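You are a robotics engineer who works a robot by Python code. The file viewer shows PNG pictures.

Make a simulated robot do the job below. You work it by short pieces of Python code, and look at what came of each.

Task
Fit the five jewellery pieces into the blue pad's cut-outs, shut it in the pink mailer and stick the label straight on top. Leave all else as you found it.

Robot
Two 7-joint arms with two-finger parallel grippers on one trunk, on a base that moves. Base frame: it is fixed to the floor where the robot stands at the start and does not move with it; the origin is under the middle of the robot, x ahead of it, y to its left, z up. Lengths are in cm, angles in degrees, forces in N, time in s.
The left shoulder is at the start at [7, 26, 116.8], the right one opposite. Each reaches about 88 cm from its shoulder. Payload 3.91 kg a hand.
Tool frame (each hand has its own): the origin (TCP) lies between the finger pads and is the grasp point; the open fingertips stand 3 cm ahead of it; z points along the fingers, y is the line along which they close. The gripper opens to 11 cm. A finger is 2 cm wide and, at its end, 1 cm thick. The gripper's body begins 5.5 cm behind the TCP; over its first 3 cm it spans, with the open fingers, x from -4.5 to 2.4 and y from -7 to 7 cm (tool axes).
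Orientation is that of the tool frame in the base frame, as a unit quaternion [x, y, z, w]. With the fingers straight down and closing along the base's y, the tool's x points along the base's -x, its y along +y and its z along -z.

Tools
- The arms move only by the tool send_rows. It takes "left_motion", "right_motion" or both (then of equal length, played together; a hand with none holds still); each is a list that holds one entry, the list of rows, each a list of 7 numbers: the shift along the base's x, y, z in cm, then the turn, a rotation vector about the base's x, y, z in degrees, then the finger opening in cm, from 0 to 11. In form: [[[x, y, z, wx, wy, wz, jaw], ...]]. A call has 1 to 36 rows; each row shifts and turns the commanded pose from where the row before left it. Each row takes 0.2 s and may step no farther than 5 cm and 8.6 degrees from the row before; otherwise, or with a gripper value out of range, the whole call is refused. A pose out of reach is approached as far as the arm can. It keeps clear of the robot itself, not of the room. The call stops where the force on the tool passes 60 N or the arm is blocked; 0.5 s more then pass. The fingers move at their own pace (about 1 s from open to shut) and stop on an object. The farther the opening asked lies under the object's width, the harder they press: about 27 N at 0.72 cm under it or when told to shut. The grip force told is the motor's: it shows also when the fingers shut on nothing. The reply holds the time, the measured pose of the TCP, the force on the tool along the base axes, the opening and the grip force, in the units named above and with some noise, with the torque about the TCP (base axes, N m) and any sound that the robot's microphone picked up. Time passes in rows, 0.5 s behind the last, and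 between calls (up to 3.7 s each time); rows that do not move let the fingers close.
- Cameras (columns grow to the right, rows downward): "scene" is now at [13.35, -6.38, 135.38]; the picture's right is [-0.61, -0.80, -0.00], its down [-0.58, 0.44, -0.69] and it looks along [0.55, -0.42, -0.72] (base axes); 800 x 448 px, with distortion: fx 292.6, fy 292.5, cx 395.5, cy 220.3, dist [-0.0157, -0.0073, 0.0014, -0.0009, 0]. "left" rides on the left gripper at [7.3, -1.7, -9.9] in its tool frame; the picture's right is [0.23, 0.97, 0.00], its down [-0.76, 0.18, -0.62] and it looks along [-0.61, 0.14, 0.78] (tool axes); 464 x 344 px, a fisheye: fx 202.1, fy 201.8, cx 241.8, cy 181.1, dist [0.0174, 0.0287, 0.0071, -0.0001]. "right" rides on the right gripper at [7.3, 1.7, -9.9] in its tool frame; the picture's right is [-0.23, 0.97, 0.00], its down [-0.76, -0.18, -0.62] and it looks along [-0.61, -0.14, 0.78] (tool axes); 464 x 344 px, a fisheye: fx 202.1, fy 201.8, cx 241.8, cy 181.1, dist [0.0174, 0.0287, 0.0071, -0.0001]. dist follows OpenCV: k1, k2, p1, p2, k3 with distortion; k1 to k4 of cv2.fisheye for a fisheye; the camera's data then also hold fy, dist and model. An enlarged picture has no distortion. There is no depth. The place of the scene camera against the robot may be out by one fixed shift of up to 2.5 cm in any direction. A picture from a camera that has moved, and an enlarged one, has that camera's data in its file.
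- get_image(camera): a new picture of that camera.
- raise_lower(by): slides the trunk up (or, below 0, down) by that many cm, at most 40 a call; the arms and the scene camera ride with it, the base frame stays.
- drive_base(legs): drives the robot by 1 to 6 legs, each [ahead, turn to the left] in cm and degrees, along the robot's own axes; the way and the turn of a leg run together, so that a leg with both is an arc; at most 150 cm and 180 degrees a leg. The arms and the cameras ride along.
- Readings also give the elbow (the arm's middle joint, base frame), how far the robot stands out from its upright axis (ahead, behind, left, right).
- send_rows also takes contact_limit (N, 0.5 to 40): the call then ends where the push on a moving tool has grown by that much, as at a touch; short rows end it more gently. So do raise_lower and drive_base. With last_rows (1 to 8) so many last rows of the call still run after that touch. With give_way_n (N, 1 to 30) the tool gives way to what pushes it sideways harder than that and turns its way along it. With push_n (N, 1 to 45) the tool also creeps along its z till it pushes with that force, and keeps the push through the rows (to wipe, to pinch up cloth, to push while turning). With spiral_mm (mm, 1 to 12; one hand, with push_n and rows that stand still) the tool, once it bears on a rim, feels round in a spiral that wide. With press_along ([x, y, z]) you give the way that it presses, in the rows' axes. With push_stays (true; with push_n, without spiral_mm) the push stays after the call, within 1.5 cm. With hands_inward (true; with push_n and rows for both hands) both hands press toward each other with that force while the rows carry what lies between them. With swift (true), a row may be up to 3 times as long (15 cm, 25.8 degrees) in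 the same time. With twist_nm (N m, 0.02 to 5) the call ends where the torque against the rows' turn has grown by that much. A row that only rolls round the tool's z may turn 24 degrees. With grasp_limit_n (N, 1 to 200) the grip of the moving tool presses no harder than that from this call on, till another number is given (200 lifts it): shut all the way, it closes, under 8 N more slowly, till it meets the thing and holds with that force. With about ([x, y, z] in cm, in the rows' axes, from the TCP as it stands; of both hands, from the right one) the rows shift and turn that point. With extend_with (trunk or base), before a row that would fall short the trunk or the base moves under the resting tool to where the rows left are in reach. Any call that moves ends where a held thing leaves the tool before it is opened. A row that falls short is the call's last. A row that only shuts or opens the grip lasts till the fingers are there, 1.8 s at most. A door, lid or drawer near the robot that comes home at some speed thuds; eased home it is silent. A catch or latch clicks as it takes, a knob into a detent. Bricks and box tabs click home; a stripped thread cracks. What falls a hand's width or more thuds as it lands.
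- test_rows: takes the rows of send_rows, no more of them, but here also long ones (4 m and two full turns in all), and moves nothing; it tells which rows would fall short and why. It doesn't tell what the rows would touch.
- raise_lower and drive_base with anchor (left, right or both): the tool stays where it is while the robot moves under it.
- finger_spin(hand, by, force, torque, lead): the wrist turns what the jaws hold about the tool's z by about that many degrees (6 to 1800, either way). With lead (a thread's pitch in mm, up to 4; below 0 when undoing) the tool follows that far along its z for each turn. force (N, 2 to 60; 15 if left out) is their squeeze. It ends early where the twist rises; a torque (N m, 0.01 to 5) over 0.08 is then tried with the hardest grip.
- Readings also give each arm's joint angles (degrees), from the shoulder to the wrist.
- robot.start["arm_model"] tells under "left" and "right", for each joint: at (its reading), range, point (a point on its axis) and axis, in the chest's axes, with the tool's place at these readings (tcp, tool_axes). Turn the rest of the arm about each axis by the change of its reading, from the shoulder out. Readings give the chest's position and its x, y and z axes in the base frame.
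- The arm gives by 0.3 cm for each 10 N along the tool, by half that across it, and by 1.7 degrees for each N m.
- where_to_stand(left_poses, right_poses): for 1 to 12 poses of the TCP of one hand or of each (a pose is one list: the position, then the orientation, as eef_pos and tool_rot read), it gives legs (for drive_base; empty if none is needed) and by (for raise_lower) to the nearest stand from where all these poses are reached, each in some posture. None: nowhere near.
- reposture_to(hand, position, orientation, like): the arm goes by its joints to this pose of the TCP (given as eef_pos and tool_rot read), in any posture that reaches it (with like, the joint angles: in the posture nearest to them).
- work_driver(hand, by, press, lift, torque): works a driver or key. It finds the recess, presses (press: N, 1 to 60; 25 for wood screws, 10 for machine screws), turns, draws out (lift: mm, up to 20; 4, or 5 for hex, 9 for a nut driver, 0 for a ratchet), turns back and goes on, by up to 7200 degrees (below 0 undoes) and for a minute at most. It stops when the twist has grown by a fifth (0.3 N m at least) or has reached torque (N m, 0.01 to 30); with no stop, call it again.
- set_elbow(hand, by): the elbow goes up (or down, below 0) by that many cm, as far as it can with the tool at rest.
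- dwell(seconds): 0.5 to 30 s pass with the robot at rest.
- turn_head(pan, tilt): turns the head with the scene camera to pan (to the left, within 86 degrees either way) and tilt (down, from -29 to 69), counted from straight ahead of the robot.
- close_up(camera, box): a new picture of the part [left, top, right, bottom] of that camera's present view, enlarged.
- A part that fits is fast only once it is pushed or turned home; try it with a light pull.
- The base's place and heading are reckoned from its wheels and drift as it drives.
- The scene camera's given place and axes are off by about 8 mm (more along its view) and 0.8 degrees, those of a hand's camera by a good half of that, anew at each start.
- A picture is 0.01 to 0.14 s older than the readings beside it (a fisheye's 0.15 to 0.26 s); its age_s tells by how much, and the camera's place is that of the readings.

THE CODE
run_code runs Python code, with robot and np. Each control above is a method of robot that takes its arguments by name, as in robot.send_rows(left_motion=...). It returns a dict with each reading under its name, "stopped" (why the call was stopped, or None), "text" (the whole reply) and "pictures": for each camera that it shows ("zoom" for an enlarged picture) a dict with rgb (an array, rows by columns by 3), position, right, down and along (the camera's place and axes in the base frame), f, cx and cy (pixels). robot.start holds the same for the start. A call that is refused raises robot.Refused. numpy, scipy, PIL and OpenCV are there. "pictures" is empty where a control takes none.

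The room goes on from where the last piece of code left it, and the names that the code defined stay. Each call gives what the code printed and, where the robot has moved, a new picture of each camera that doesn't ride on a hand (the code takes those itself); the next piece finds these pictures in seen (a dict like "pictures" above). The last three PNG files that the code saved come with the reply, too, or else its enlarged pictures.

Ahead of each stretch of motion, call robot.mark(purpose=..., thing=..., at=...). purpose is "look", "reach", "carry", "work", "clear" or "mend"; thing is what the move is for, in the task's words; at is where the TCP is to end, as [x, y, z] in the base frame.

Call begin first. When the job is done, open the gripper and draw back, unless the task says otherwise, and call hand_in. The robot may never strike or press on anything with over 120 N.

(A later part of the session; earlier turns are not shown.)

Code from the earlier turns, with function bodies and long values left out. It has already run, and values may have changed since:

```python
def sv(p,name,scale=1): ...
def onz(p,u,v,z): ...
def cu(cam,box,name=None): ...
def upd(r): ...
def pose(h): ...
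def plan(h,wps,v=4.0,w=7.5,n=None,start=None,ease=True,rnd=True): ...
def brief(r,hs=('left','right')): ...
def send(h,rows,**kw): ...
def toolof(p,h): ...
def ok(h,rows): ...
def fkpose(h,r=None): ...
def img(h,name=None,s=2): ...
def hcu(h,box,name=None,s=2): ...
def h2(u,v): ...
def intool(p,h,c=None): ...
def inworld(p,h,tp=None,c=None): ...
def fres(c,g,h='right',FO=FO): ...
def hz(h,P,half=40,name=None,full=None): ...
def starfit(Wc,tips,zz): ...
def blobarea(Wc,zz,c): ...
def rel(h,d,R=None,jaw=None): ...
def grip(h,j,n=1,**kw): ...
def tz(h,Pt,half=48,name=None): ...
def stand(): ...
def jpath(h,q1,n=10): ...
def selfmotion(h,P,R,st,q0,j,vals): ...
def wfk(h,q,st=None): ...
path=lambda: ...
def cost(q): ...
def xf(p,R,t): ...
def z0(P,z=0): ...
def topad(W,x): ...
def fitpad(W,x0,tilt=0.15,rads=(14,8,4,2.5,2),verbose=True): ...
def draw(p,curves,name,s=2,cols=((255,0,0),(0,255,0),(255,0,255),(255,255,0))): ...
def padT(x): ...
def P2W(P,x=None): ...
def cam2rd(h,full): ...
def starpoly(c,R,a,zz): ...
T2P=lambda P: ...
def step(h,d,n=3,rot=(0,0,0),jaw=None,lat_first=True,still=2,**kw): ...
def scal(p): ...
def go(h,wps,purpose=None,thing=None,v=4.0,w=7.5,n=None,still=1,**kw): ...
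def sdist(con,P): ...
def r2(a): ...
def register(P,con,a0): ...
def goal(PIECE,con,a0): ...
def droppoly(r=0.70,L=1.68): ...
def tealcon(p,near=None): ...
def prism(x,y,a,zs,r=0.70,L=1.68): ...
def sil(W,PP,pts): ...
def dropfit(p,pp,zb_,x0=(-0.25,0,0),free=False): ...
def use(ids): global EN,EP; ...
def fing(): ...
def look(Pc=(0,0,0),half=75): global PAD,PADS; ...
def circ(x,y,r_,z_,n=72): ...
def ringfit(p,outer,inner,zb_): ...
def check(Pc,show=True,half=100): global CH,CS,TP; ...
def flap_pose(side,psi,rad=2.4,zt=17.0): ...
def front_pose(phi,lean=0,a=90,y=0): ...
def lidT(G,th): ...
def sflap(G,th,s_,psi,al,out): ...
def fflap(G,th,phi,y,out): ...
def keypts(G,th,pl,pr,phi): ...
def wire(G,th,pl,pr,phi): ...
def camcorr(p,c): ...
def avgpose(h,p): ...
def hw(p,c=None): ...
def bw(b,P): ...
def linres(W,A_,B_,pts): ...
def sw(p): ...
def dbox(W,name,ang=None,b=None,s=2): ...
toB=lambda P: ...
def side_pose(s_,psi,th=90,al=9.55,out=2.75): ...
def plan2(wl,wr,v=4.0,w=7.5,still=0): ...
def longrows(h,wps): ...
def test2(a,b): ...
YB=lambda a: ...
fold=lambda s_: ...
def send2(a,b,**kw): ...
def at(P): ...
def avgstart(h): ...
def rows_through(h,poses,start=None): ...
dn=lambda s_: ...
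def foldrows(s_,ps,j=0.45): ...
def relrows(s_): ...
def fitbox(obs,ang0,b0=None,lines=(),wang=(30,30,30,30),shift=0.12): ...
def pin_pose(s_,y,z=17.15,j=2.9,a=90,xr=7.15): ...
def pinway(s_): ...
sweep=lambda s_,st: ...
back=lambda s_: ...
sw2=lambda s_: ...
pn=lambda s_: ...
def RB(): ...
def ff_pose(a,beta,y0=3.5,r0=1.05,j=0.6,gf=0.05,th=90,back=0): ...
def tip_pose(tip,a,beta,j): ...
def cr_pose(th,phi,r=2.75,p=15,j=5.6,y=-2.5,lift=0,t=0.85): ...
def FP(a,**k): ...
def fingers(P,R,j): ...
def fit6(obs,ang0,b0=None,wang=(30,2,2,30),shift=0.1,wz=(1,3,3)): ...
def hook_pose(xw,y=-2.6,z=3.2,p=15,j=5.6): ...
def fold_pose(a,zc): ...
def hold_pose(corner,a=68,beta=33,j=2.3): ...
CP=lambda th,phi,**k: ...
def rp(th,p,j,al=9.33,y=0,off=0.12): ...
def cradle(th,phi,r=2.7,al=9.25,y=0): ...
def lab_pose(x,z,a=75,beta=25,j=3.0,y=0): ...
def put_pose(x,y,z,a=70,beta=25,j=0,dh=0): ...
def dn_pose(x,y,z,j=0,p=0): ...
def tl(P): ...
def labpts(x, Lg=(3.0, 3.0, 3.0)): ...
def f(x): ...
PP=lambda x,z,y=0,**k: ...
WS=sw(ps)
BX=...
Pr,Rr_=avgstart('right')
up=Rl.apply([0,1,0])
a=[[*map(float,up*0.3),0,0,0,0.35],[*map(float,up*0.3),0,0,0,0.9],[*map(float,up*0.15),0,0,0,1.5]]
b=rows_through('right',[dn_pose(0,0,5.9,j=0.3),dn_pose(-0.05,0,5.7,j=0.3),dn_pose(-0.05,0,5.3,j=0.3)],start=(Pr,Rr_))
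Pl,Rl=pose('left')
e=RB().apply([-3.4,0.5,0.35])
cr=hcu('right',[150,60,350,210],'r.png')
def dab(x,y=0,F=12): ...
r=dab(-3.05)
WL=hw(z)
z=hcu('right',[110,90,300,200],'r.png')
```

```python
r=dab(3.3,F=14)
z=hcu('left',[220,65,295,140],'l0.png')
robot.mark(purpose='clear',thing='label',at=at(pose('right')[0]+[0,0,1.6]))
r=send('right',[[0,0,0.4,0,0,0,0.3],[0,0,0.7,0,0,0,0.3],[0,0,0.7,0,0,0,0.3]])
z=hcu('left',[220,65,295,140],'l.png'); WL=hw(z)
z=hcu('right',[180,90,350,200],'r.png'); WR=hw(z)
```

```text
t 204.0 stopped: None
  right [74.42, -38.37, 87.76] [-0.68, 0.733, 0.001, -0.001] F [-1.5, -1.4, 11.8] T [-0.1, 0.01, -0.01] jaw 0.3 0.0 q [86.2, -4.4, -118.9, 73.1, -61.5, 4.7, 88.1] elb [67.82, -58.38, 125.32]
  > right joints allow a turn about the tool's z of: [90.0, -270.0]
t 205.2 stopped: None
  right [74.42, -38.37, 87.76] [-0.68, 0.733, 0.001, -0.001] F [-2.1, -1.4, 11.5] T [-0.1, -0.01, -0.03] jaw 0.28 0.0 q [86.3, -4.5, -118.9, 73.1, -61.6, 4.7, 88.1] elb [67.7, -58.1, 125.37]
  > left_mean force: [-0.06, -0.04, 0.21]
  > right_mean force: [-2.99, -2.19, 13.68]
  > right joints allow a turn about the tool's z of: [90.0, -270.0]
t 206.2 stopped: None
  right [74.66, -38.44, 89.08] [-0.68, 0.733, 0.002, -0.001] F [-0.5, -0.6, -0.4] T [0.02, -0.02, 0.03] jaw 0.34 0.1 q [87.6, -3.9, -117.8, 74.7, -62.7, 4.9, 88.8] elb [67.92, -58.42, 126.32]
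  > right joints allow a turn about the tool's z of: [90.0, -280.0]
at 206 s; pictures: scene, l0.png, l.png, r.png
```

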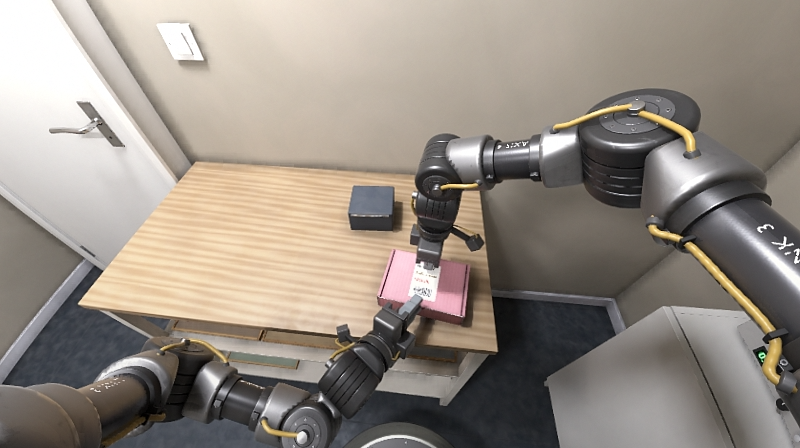

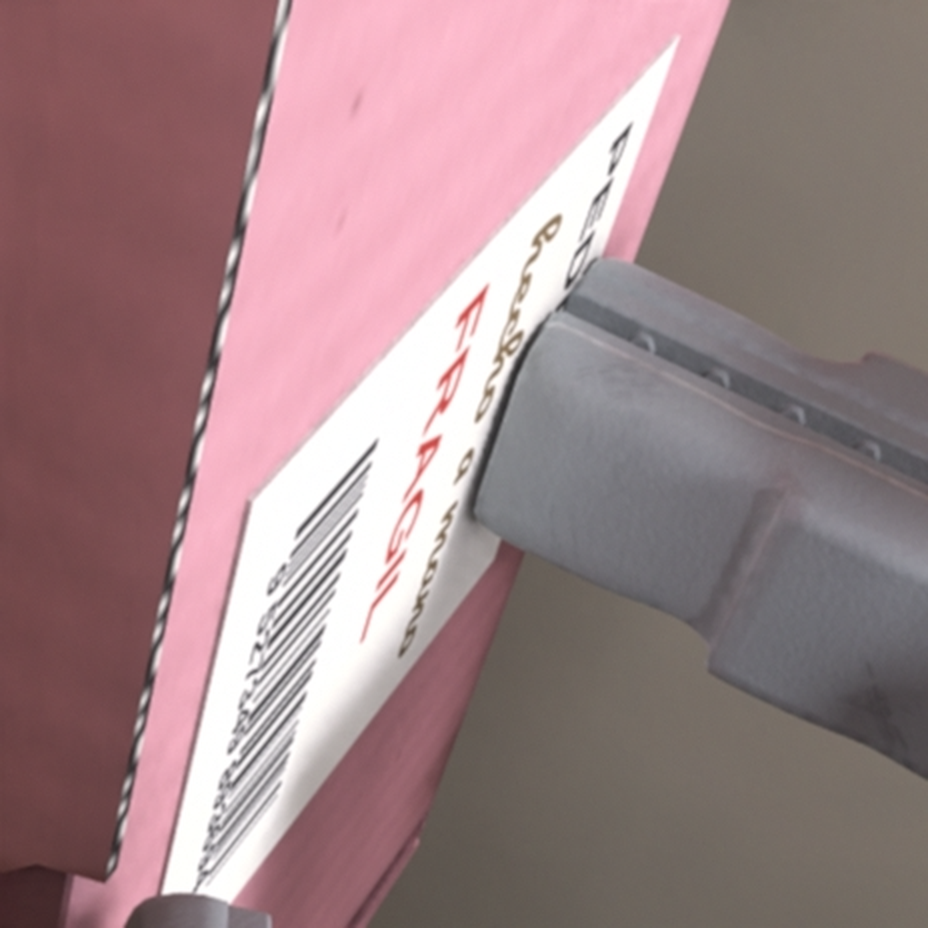

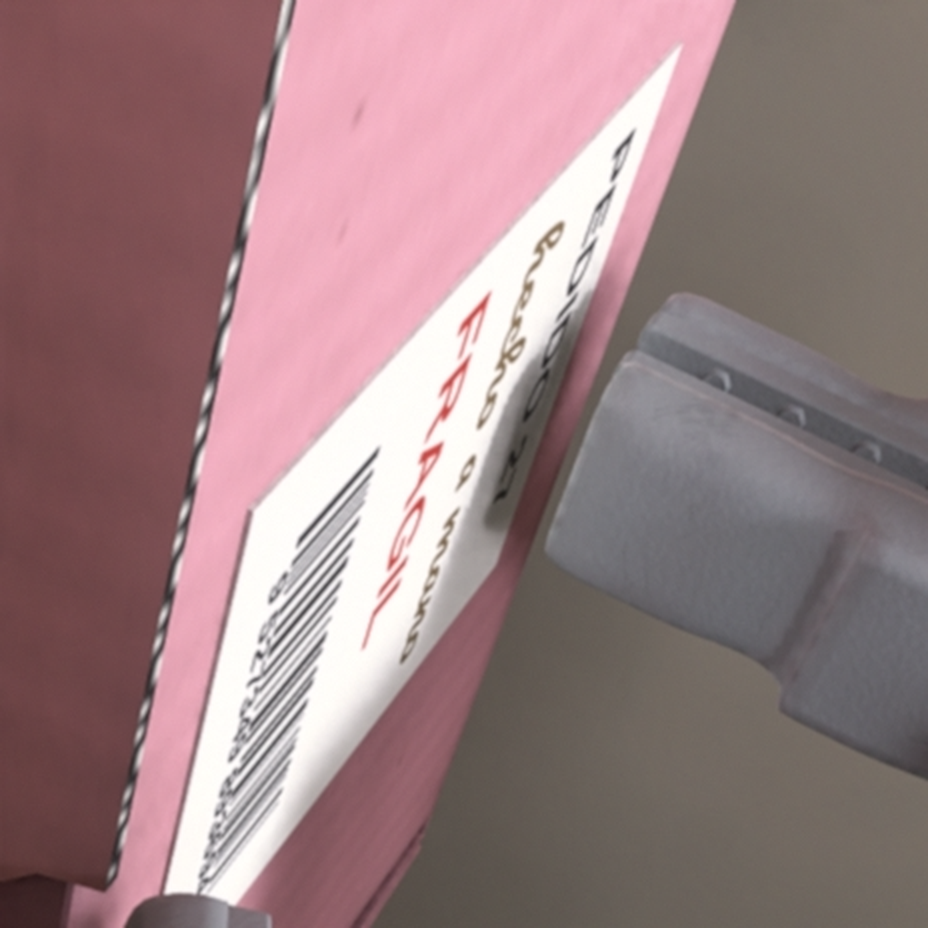

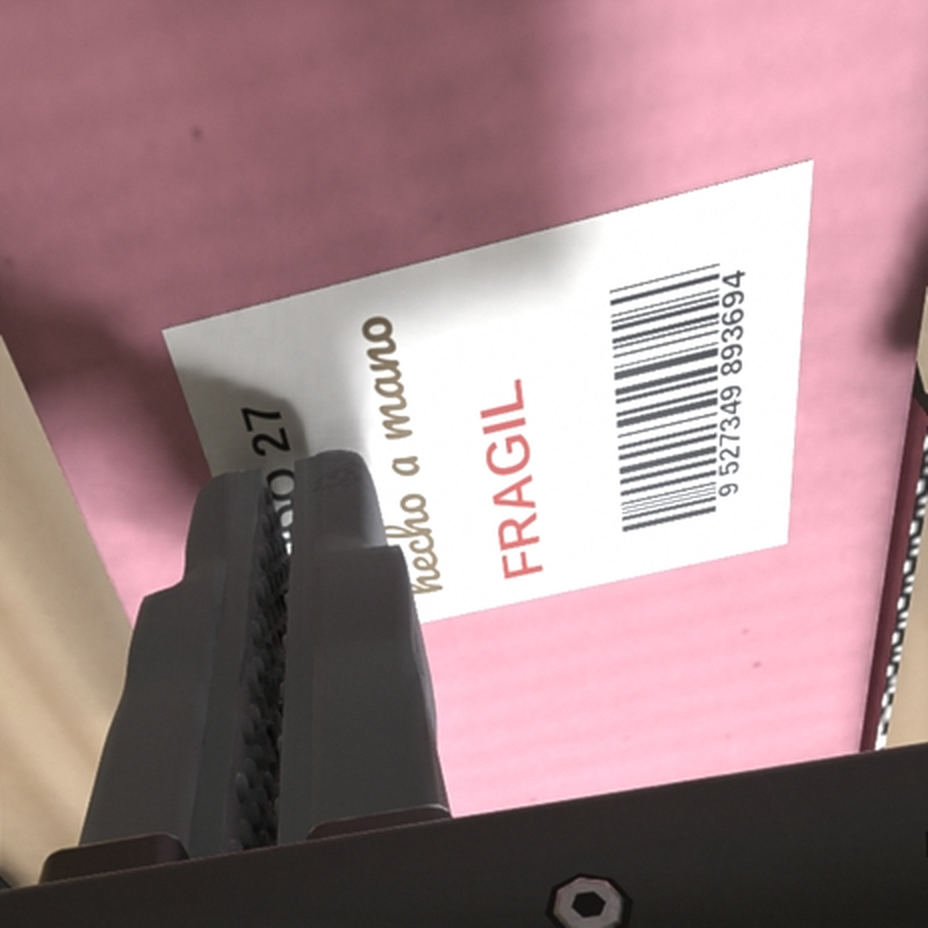

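```python
Pl,Rl=pose('left'); Pr,Rr_=pose('right')
wl=[(Pl+[-1.0,2.0,2.5],Rl,2.0),(Pl+[-1.5,15,12],Rl,8.0)]; wr=[(Pr+[-0.3,-1.0,3.0],Rr_,1.5),(Pr+[-3,-11,14],Rr_,8.0)]
a,b=plan2(wl,wr,v=3.5)
if test2(a,b):
    robot.mark(purpose='clear',thing='pink mailer',at=at(wr[-1][0]))
    r=send2(a,b)
    ps=cu('scene',[365,235,485,335]); WS=sw(ps); sv(ps,'a.png',2)
    z=hcu('right',[190,90,330,200],'r.png'); pl=img('left','l.png')
```

```text
every row is in reach
t 208.0 stopped: None
  left [60.98, -20.9, 99.85] [0.659, 0.478, 0.278, 0.51] F [0.1, 0.2, -0.1] T [0.01, 0.02, 0.0] jaw 8.0 0.2 q [33.8, 51.5, -103.5, 143.4, 62.5, -39.1, -69.7] elb [38.91, 14.21, 107.36]
  right [71.47, -49.29, 103.31] [-0.68, 0.733, 0.0, -0.002] F [0.1, 0.0, 0.7] T [-0.02, 0.01, -0.02] jaw 8.0 0.1 q [104.8, 15.7, -111.7, 107.4, -69.1, 8.6, 99.0] elb [67.79, -71.07, 137.43]
  > left joints allow a turn about the tool's z of: [100.0, -240.0]
  > right joints allow a turn about the tool's z of: [70.0, -280.0]
at 208 s; pictures: scene, a.png, r.png, l.png
```

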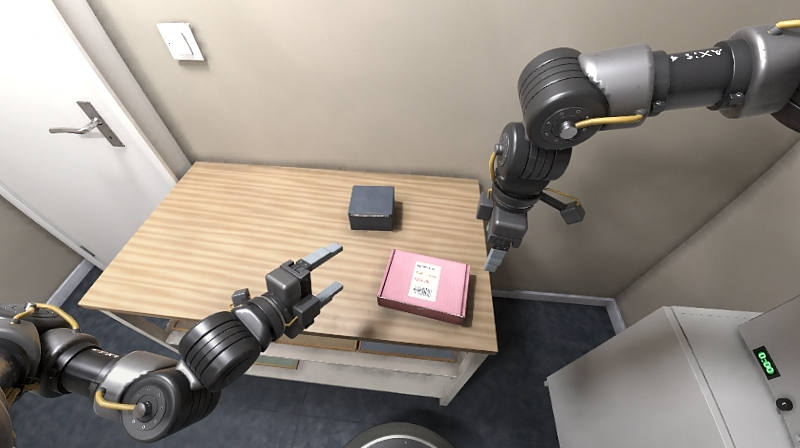

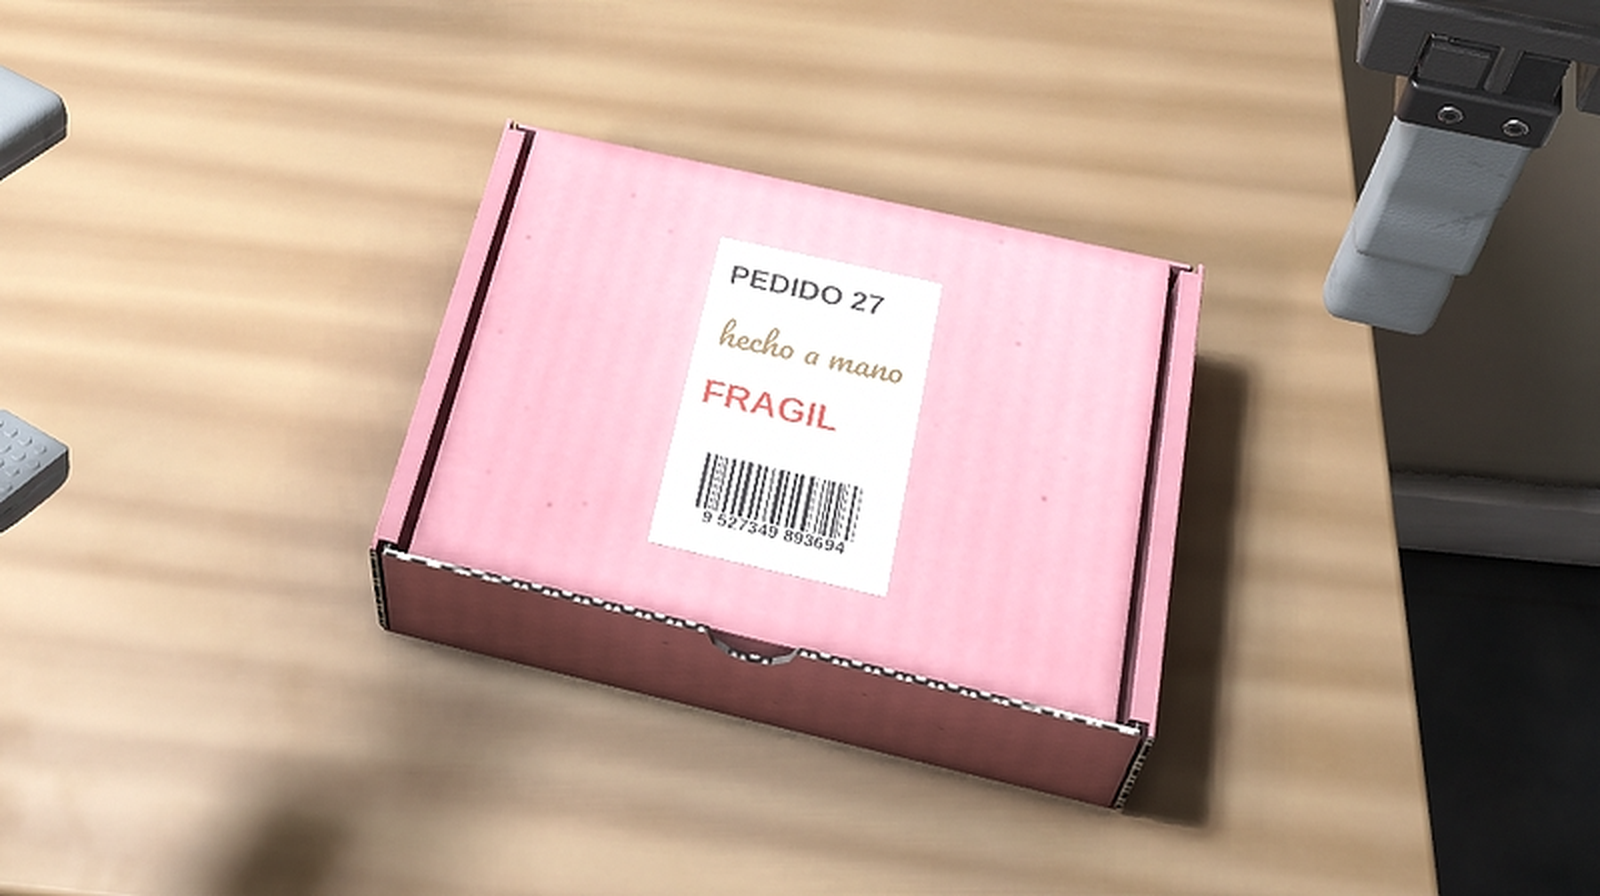

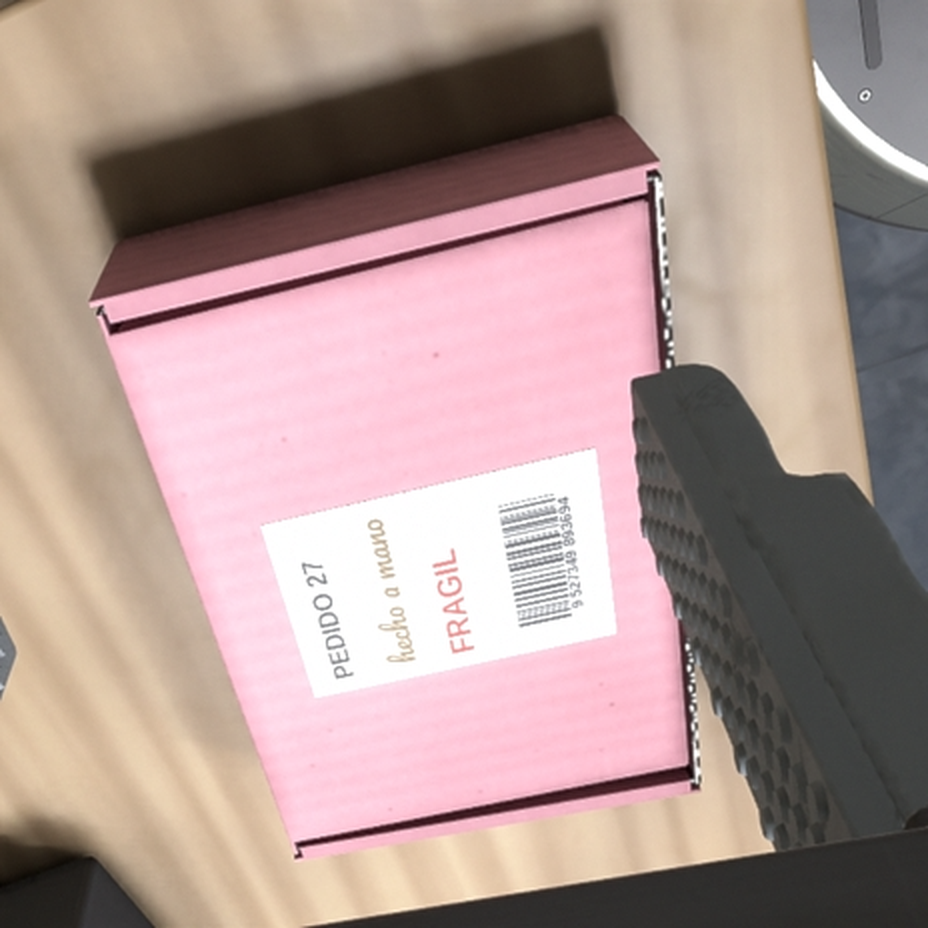

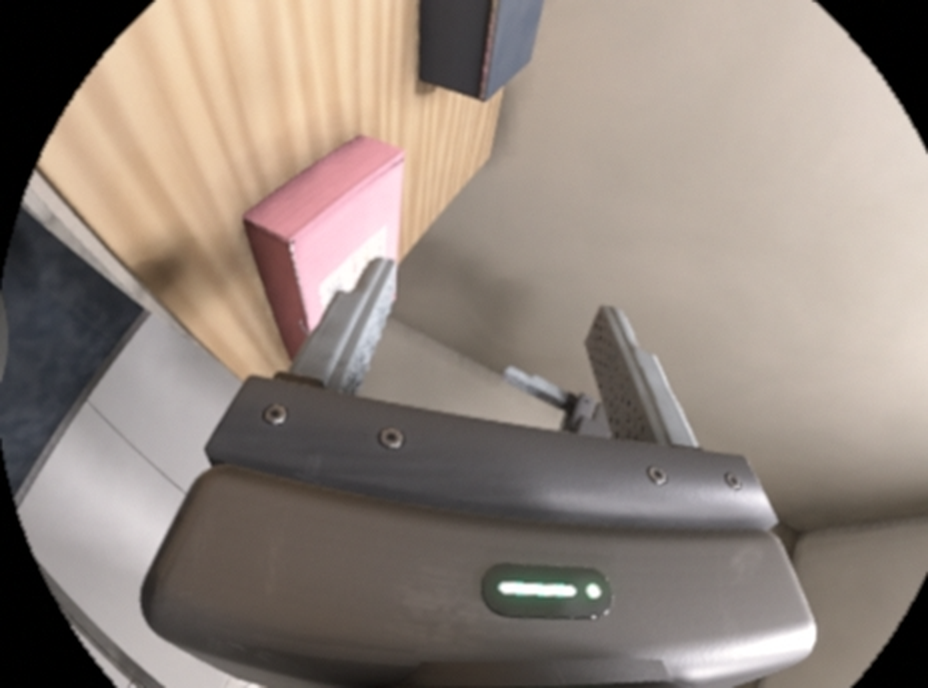

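```python
BX,_=fitbox([(WS,{'FLt':(370,548),'FLb':(381,625),'FRt':(1156,735),'FRb':(1120,810),'BLt':(509,120),'BRt':(1205,265)})],np.array([0,88,88,90.]),wang=(1,1,1,1),shift=0.02)
C=np.array([toB(onz(WS,*h2(*p),z)) for p,z in (((721,237),84.72),((941,283),84.72),((886,597),84.55),((648,542),84.55))]); print(C,'centre',C.mean(0))
d=(C[0]+C[1]-C[2]-C[3])/2; print('label angle',np.degrees(np.arctan2(d[1],d[0])))
r=upd(robot.dwell(seconds=4)); brief(r)
p2=cu('scene',[365,235,485,335]); sv(p2,'a.png',1); print(np.abs(p2['rgb'].astype(float)-ps['rgb']).mean())
z=hcu('left',[110,60,220,190],'l.png')
```

```text
{'FLt': [1.6, -0.4], 'FLb': [0.3, 0.1], 'FRt': [-1.2, 0.2], 'FRb': [0.3, -1.4], 'BLt': [0.1, 0.7], 'BRt': [-1.0, 1.8]}
box [ 71.37 -38.23  -3.99] ang [ 0. 88. 88. 90.] cam [-0.  0. -0.]
[[ 4.35  3.11  4.72]
 [ 4.4  -2.89  4.72]
 [-4.71 -2.94  4.55]
 [-4.75  3.07  4.55]] centre [-0.18  0.09  4.63]
label angle 0.27389891944952444
t 212.0 stopped: None
  left [61.02, -20.93, 99.83] [0.66, 0.477, 0.279, 0.509] F [-0.8, -0.1, 0.4] T [0.01, 0.01, -0.01] jaw 8.0 0.0 q [33.8, 51.4, -103.5, 143.3, 62.5, -39.0, -69.8] elb [39.18, 13.93, 107.44]
  right [71.5, -49.3, 103.27] [-0.68, 0.733, 0.001, -0.002] F [-0.8, -0.3, -0.1] T [0.04, 0.0, -0.05] jaw 8.0 0.1 q [104.8, 15.6, -111.8, 107.2, -69.1, 8.7, 98.9] elb [67.83, -71.16, 137.41]
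  > left_mean force: [-0.13, -0.21, 0.03]
  > right_mean force: [0.03, 0.02, -0.2]
2.109389880952381
at 212 s; pictures: scene, a.png, l.png
```

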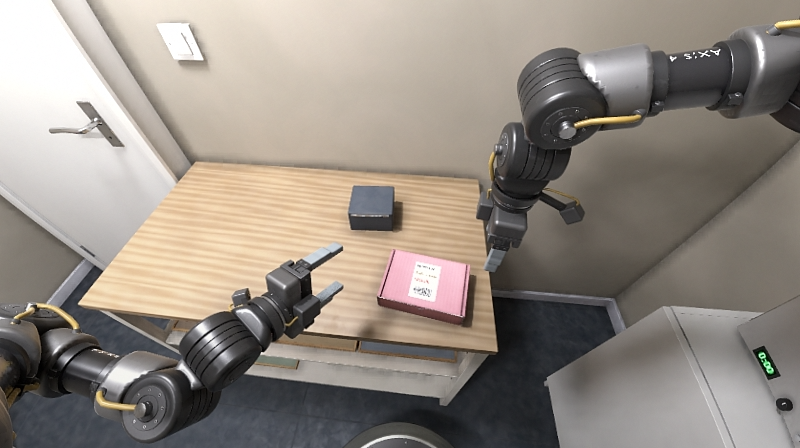

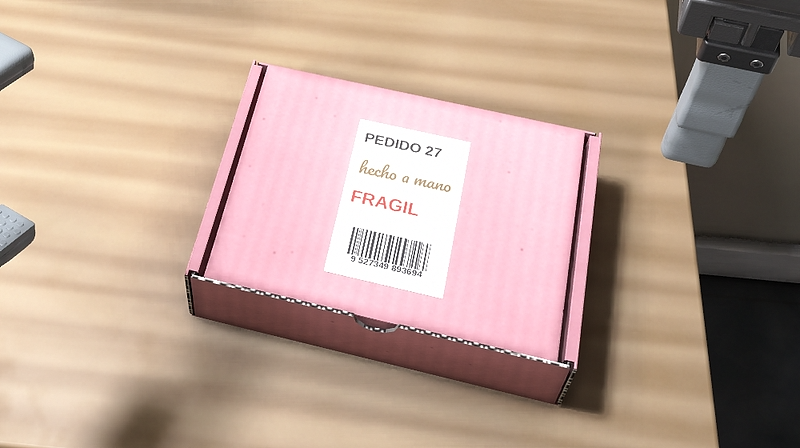

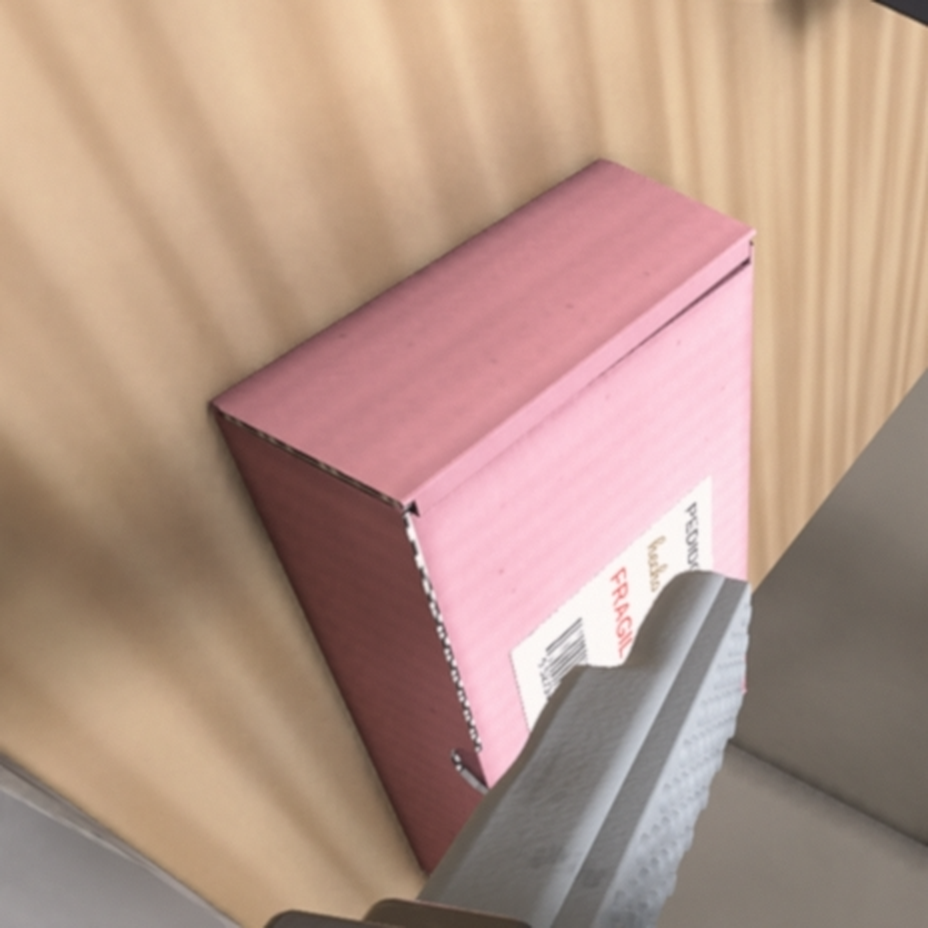

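Request:
hand_in()

```text
Handed in.
```

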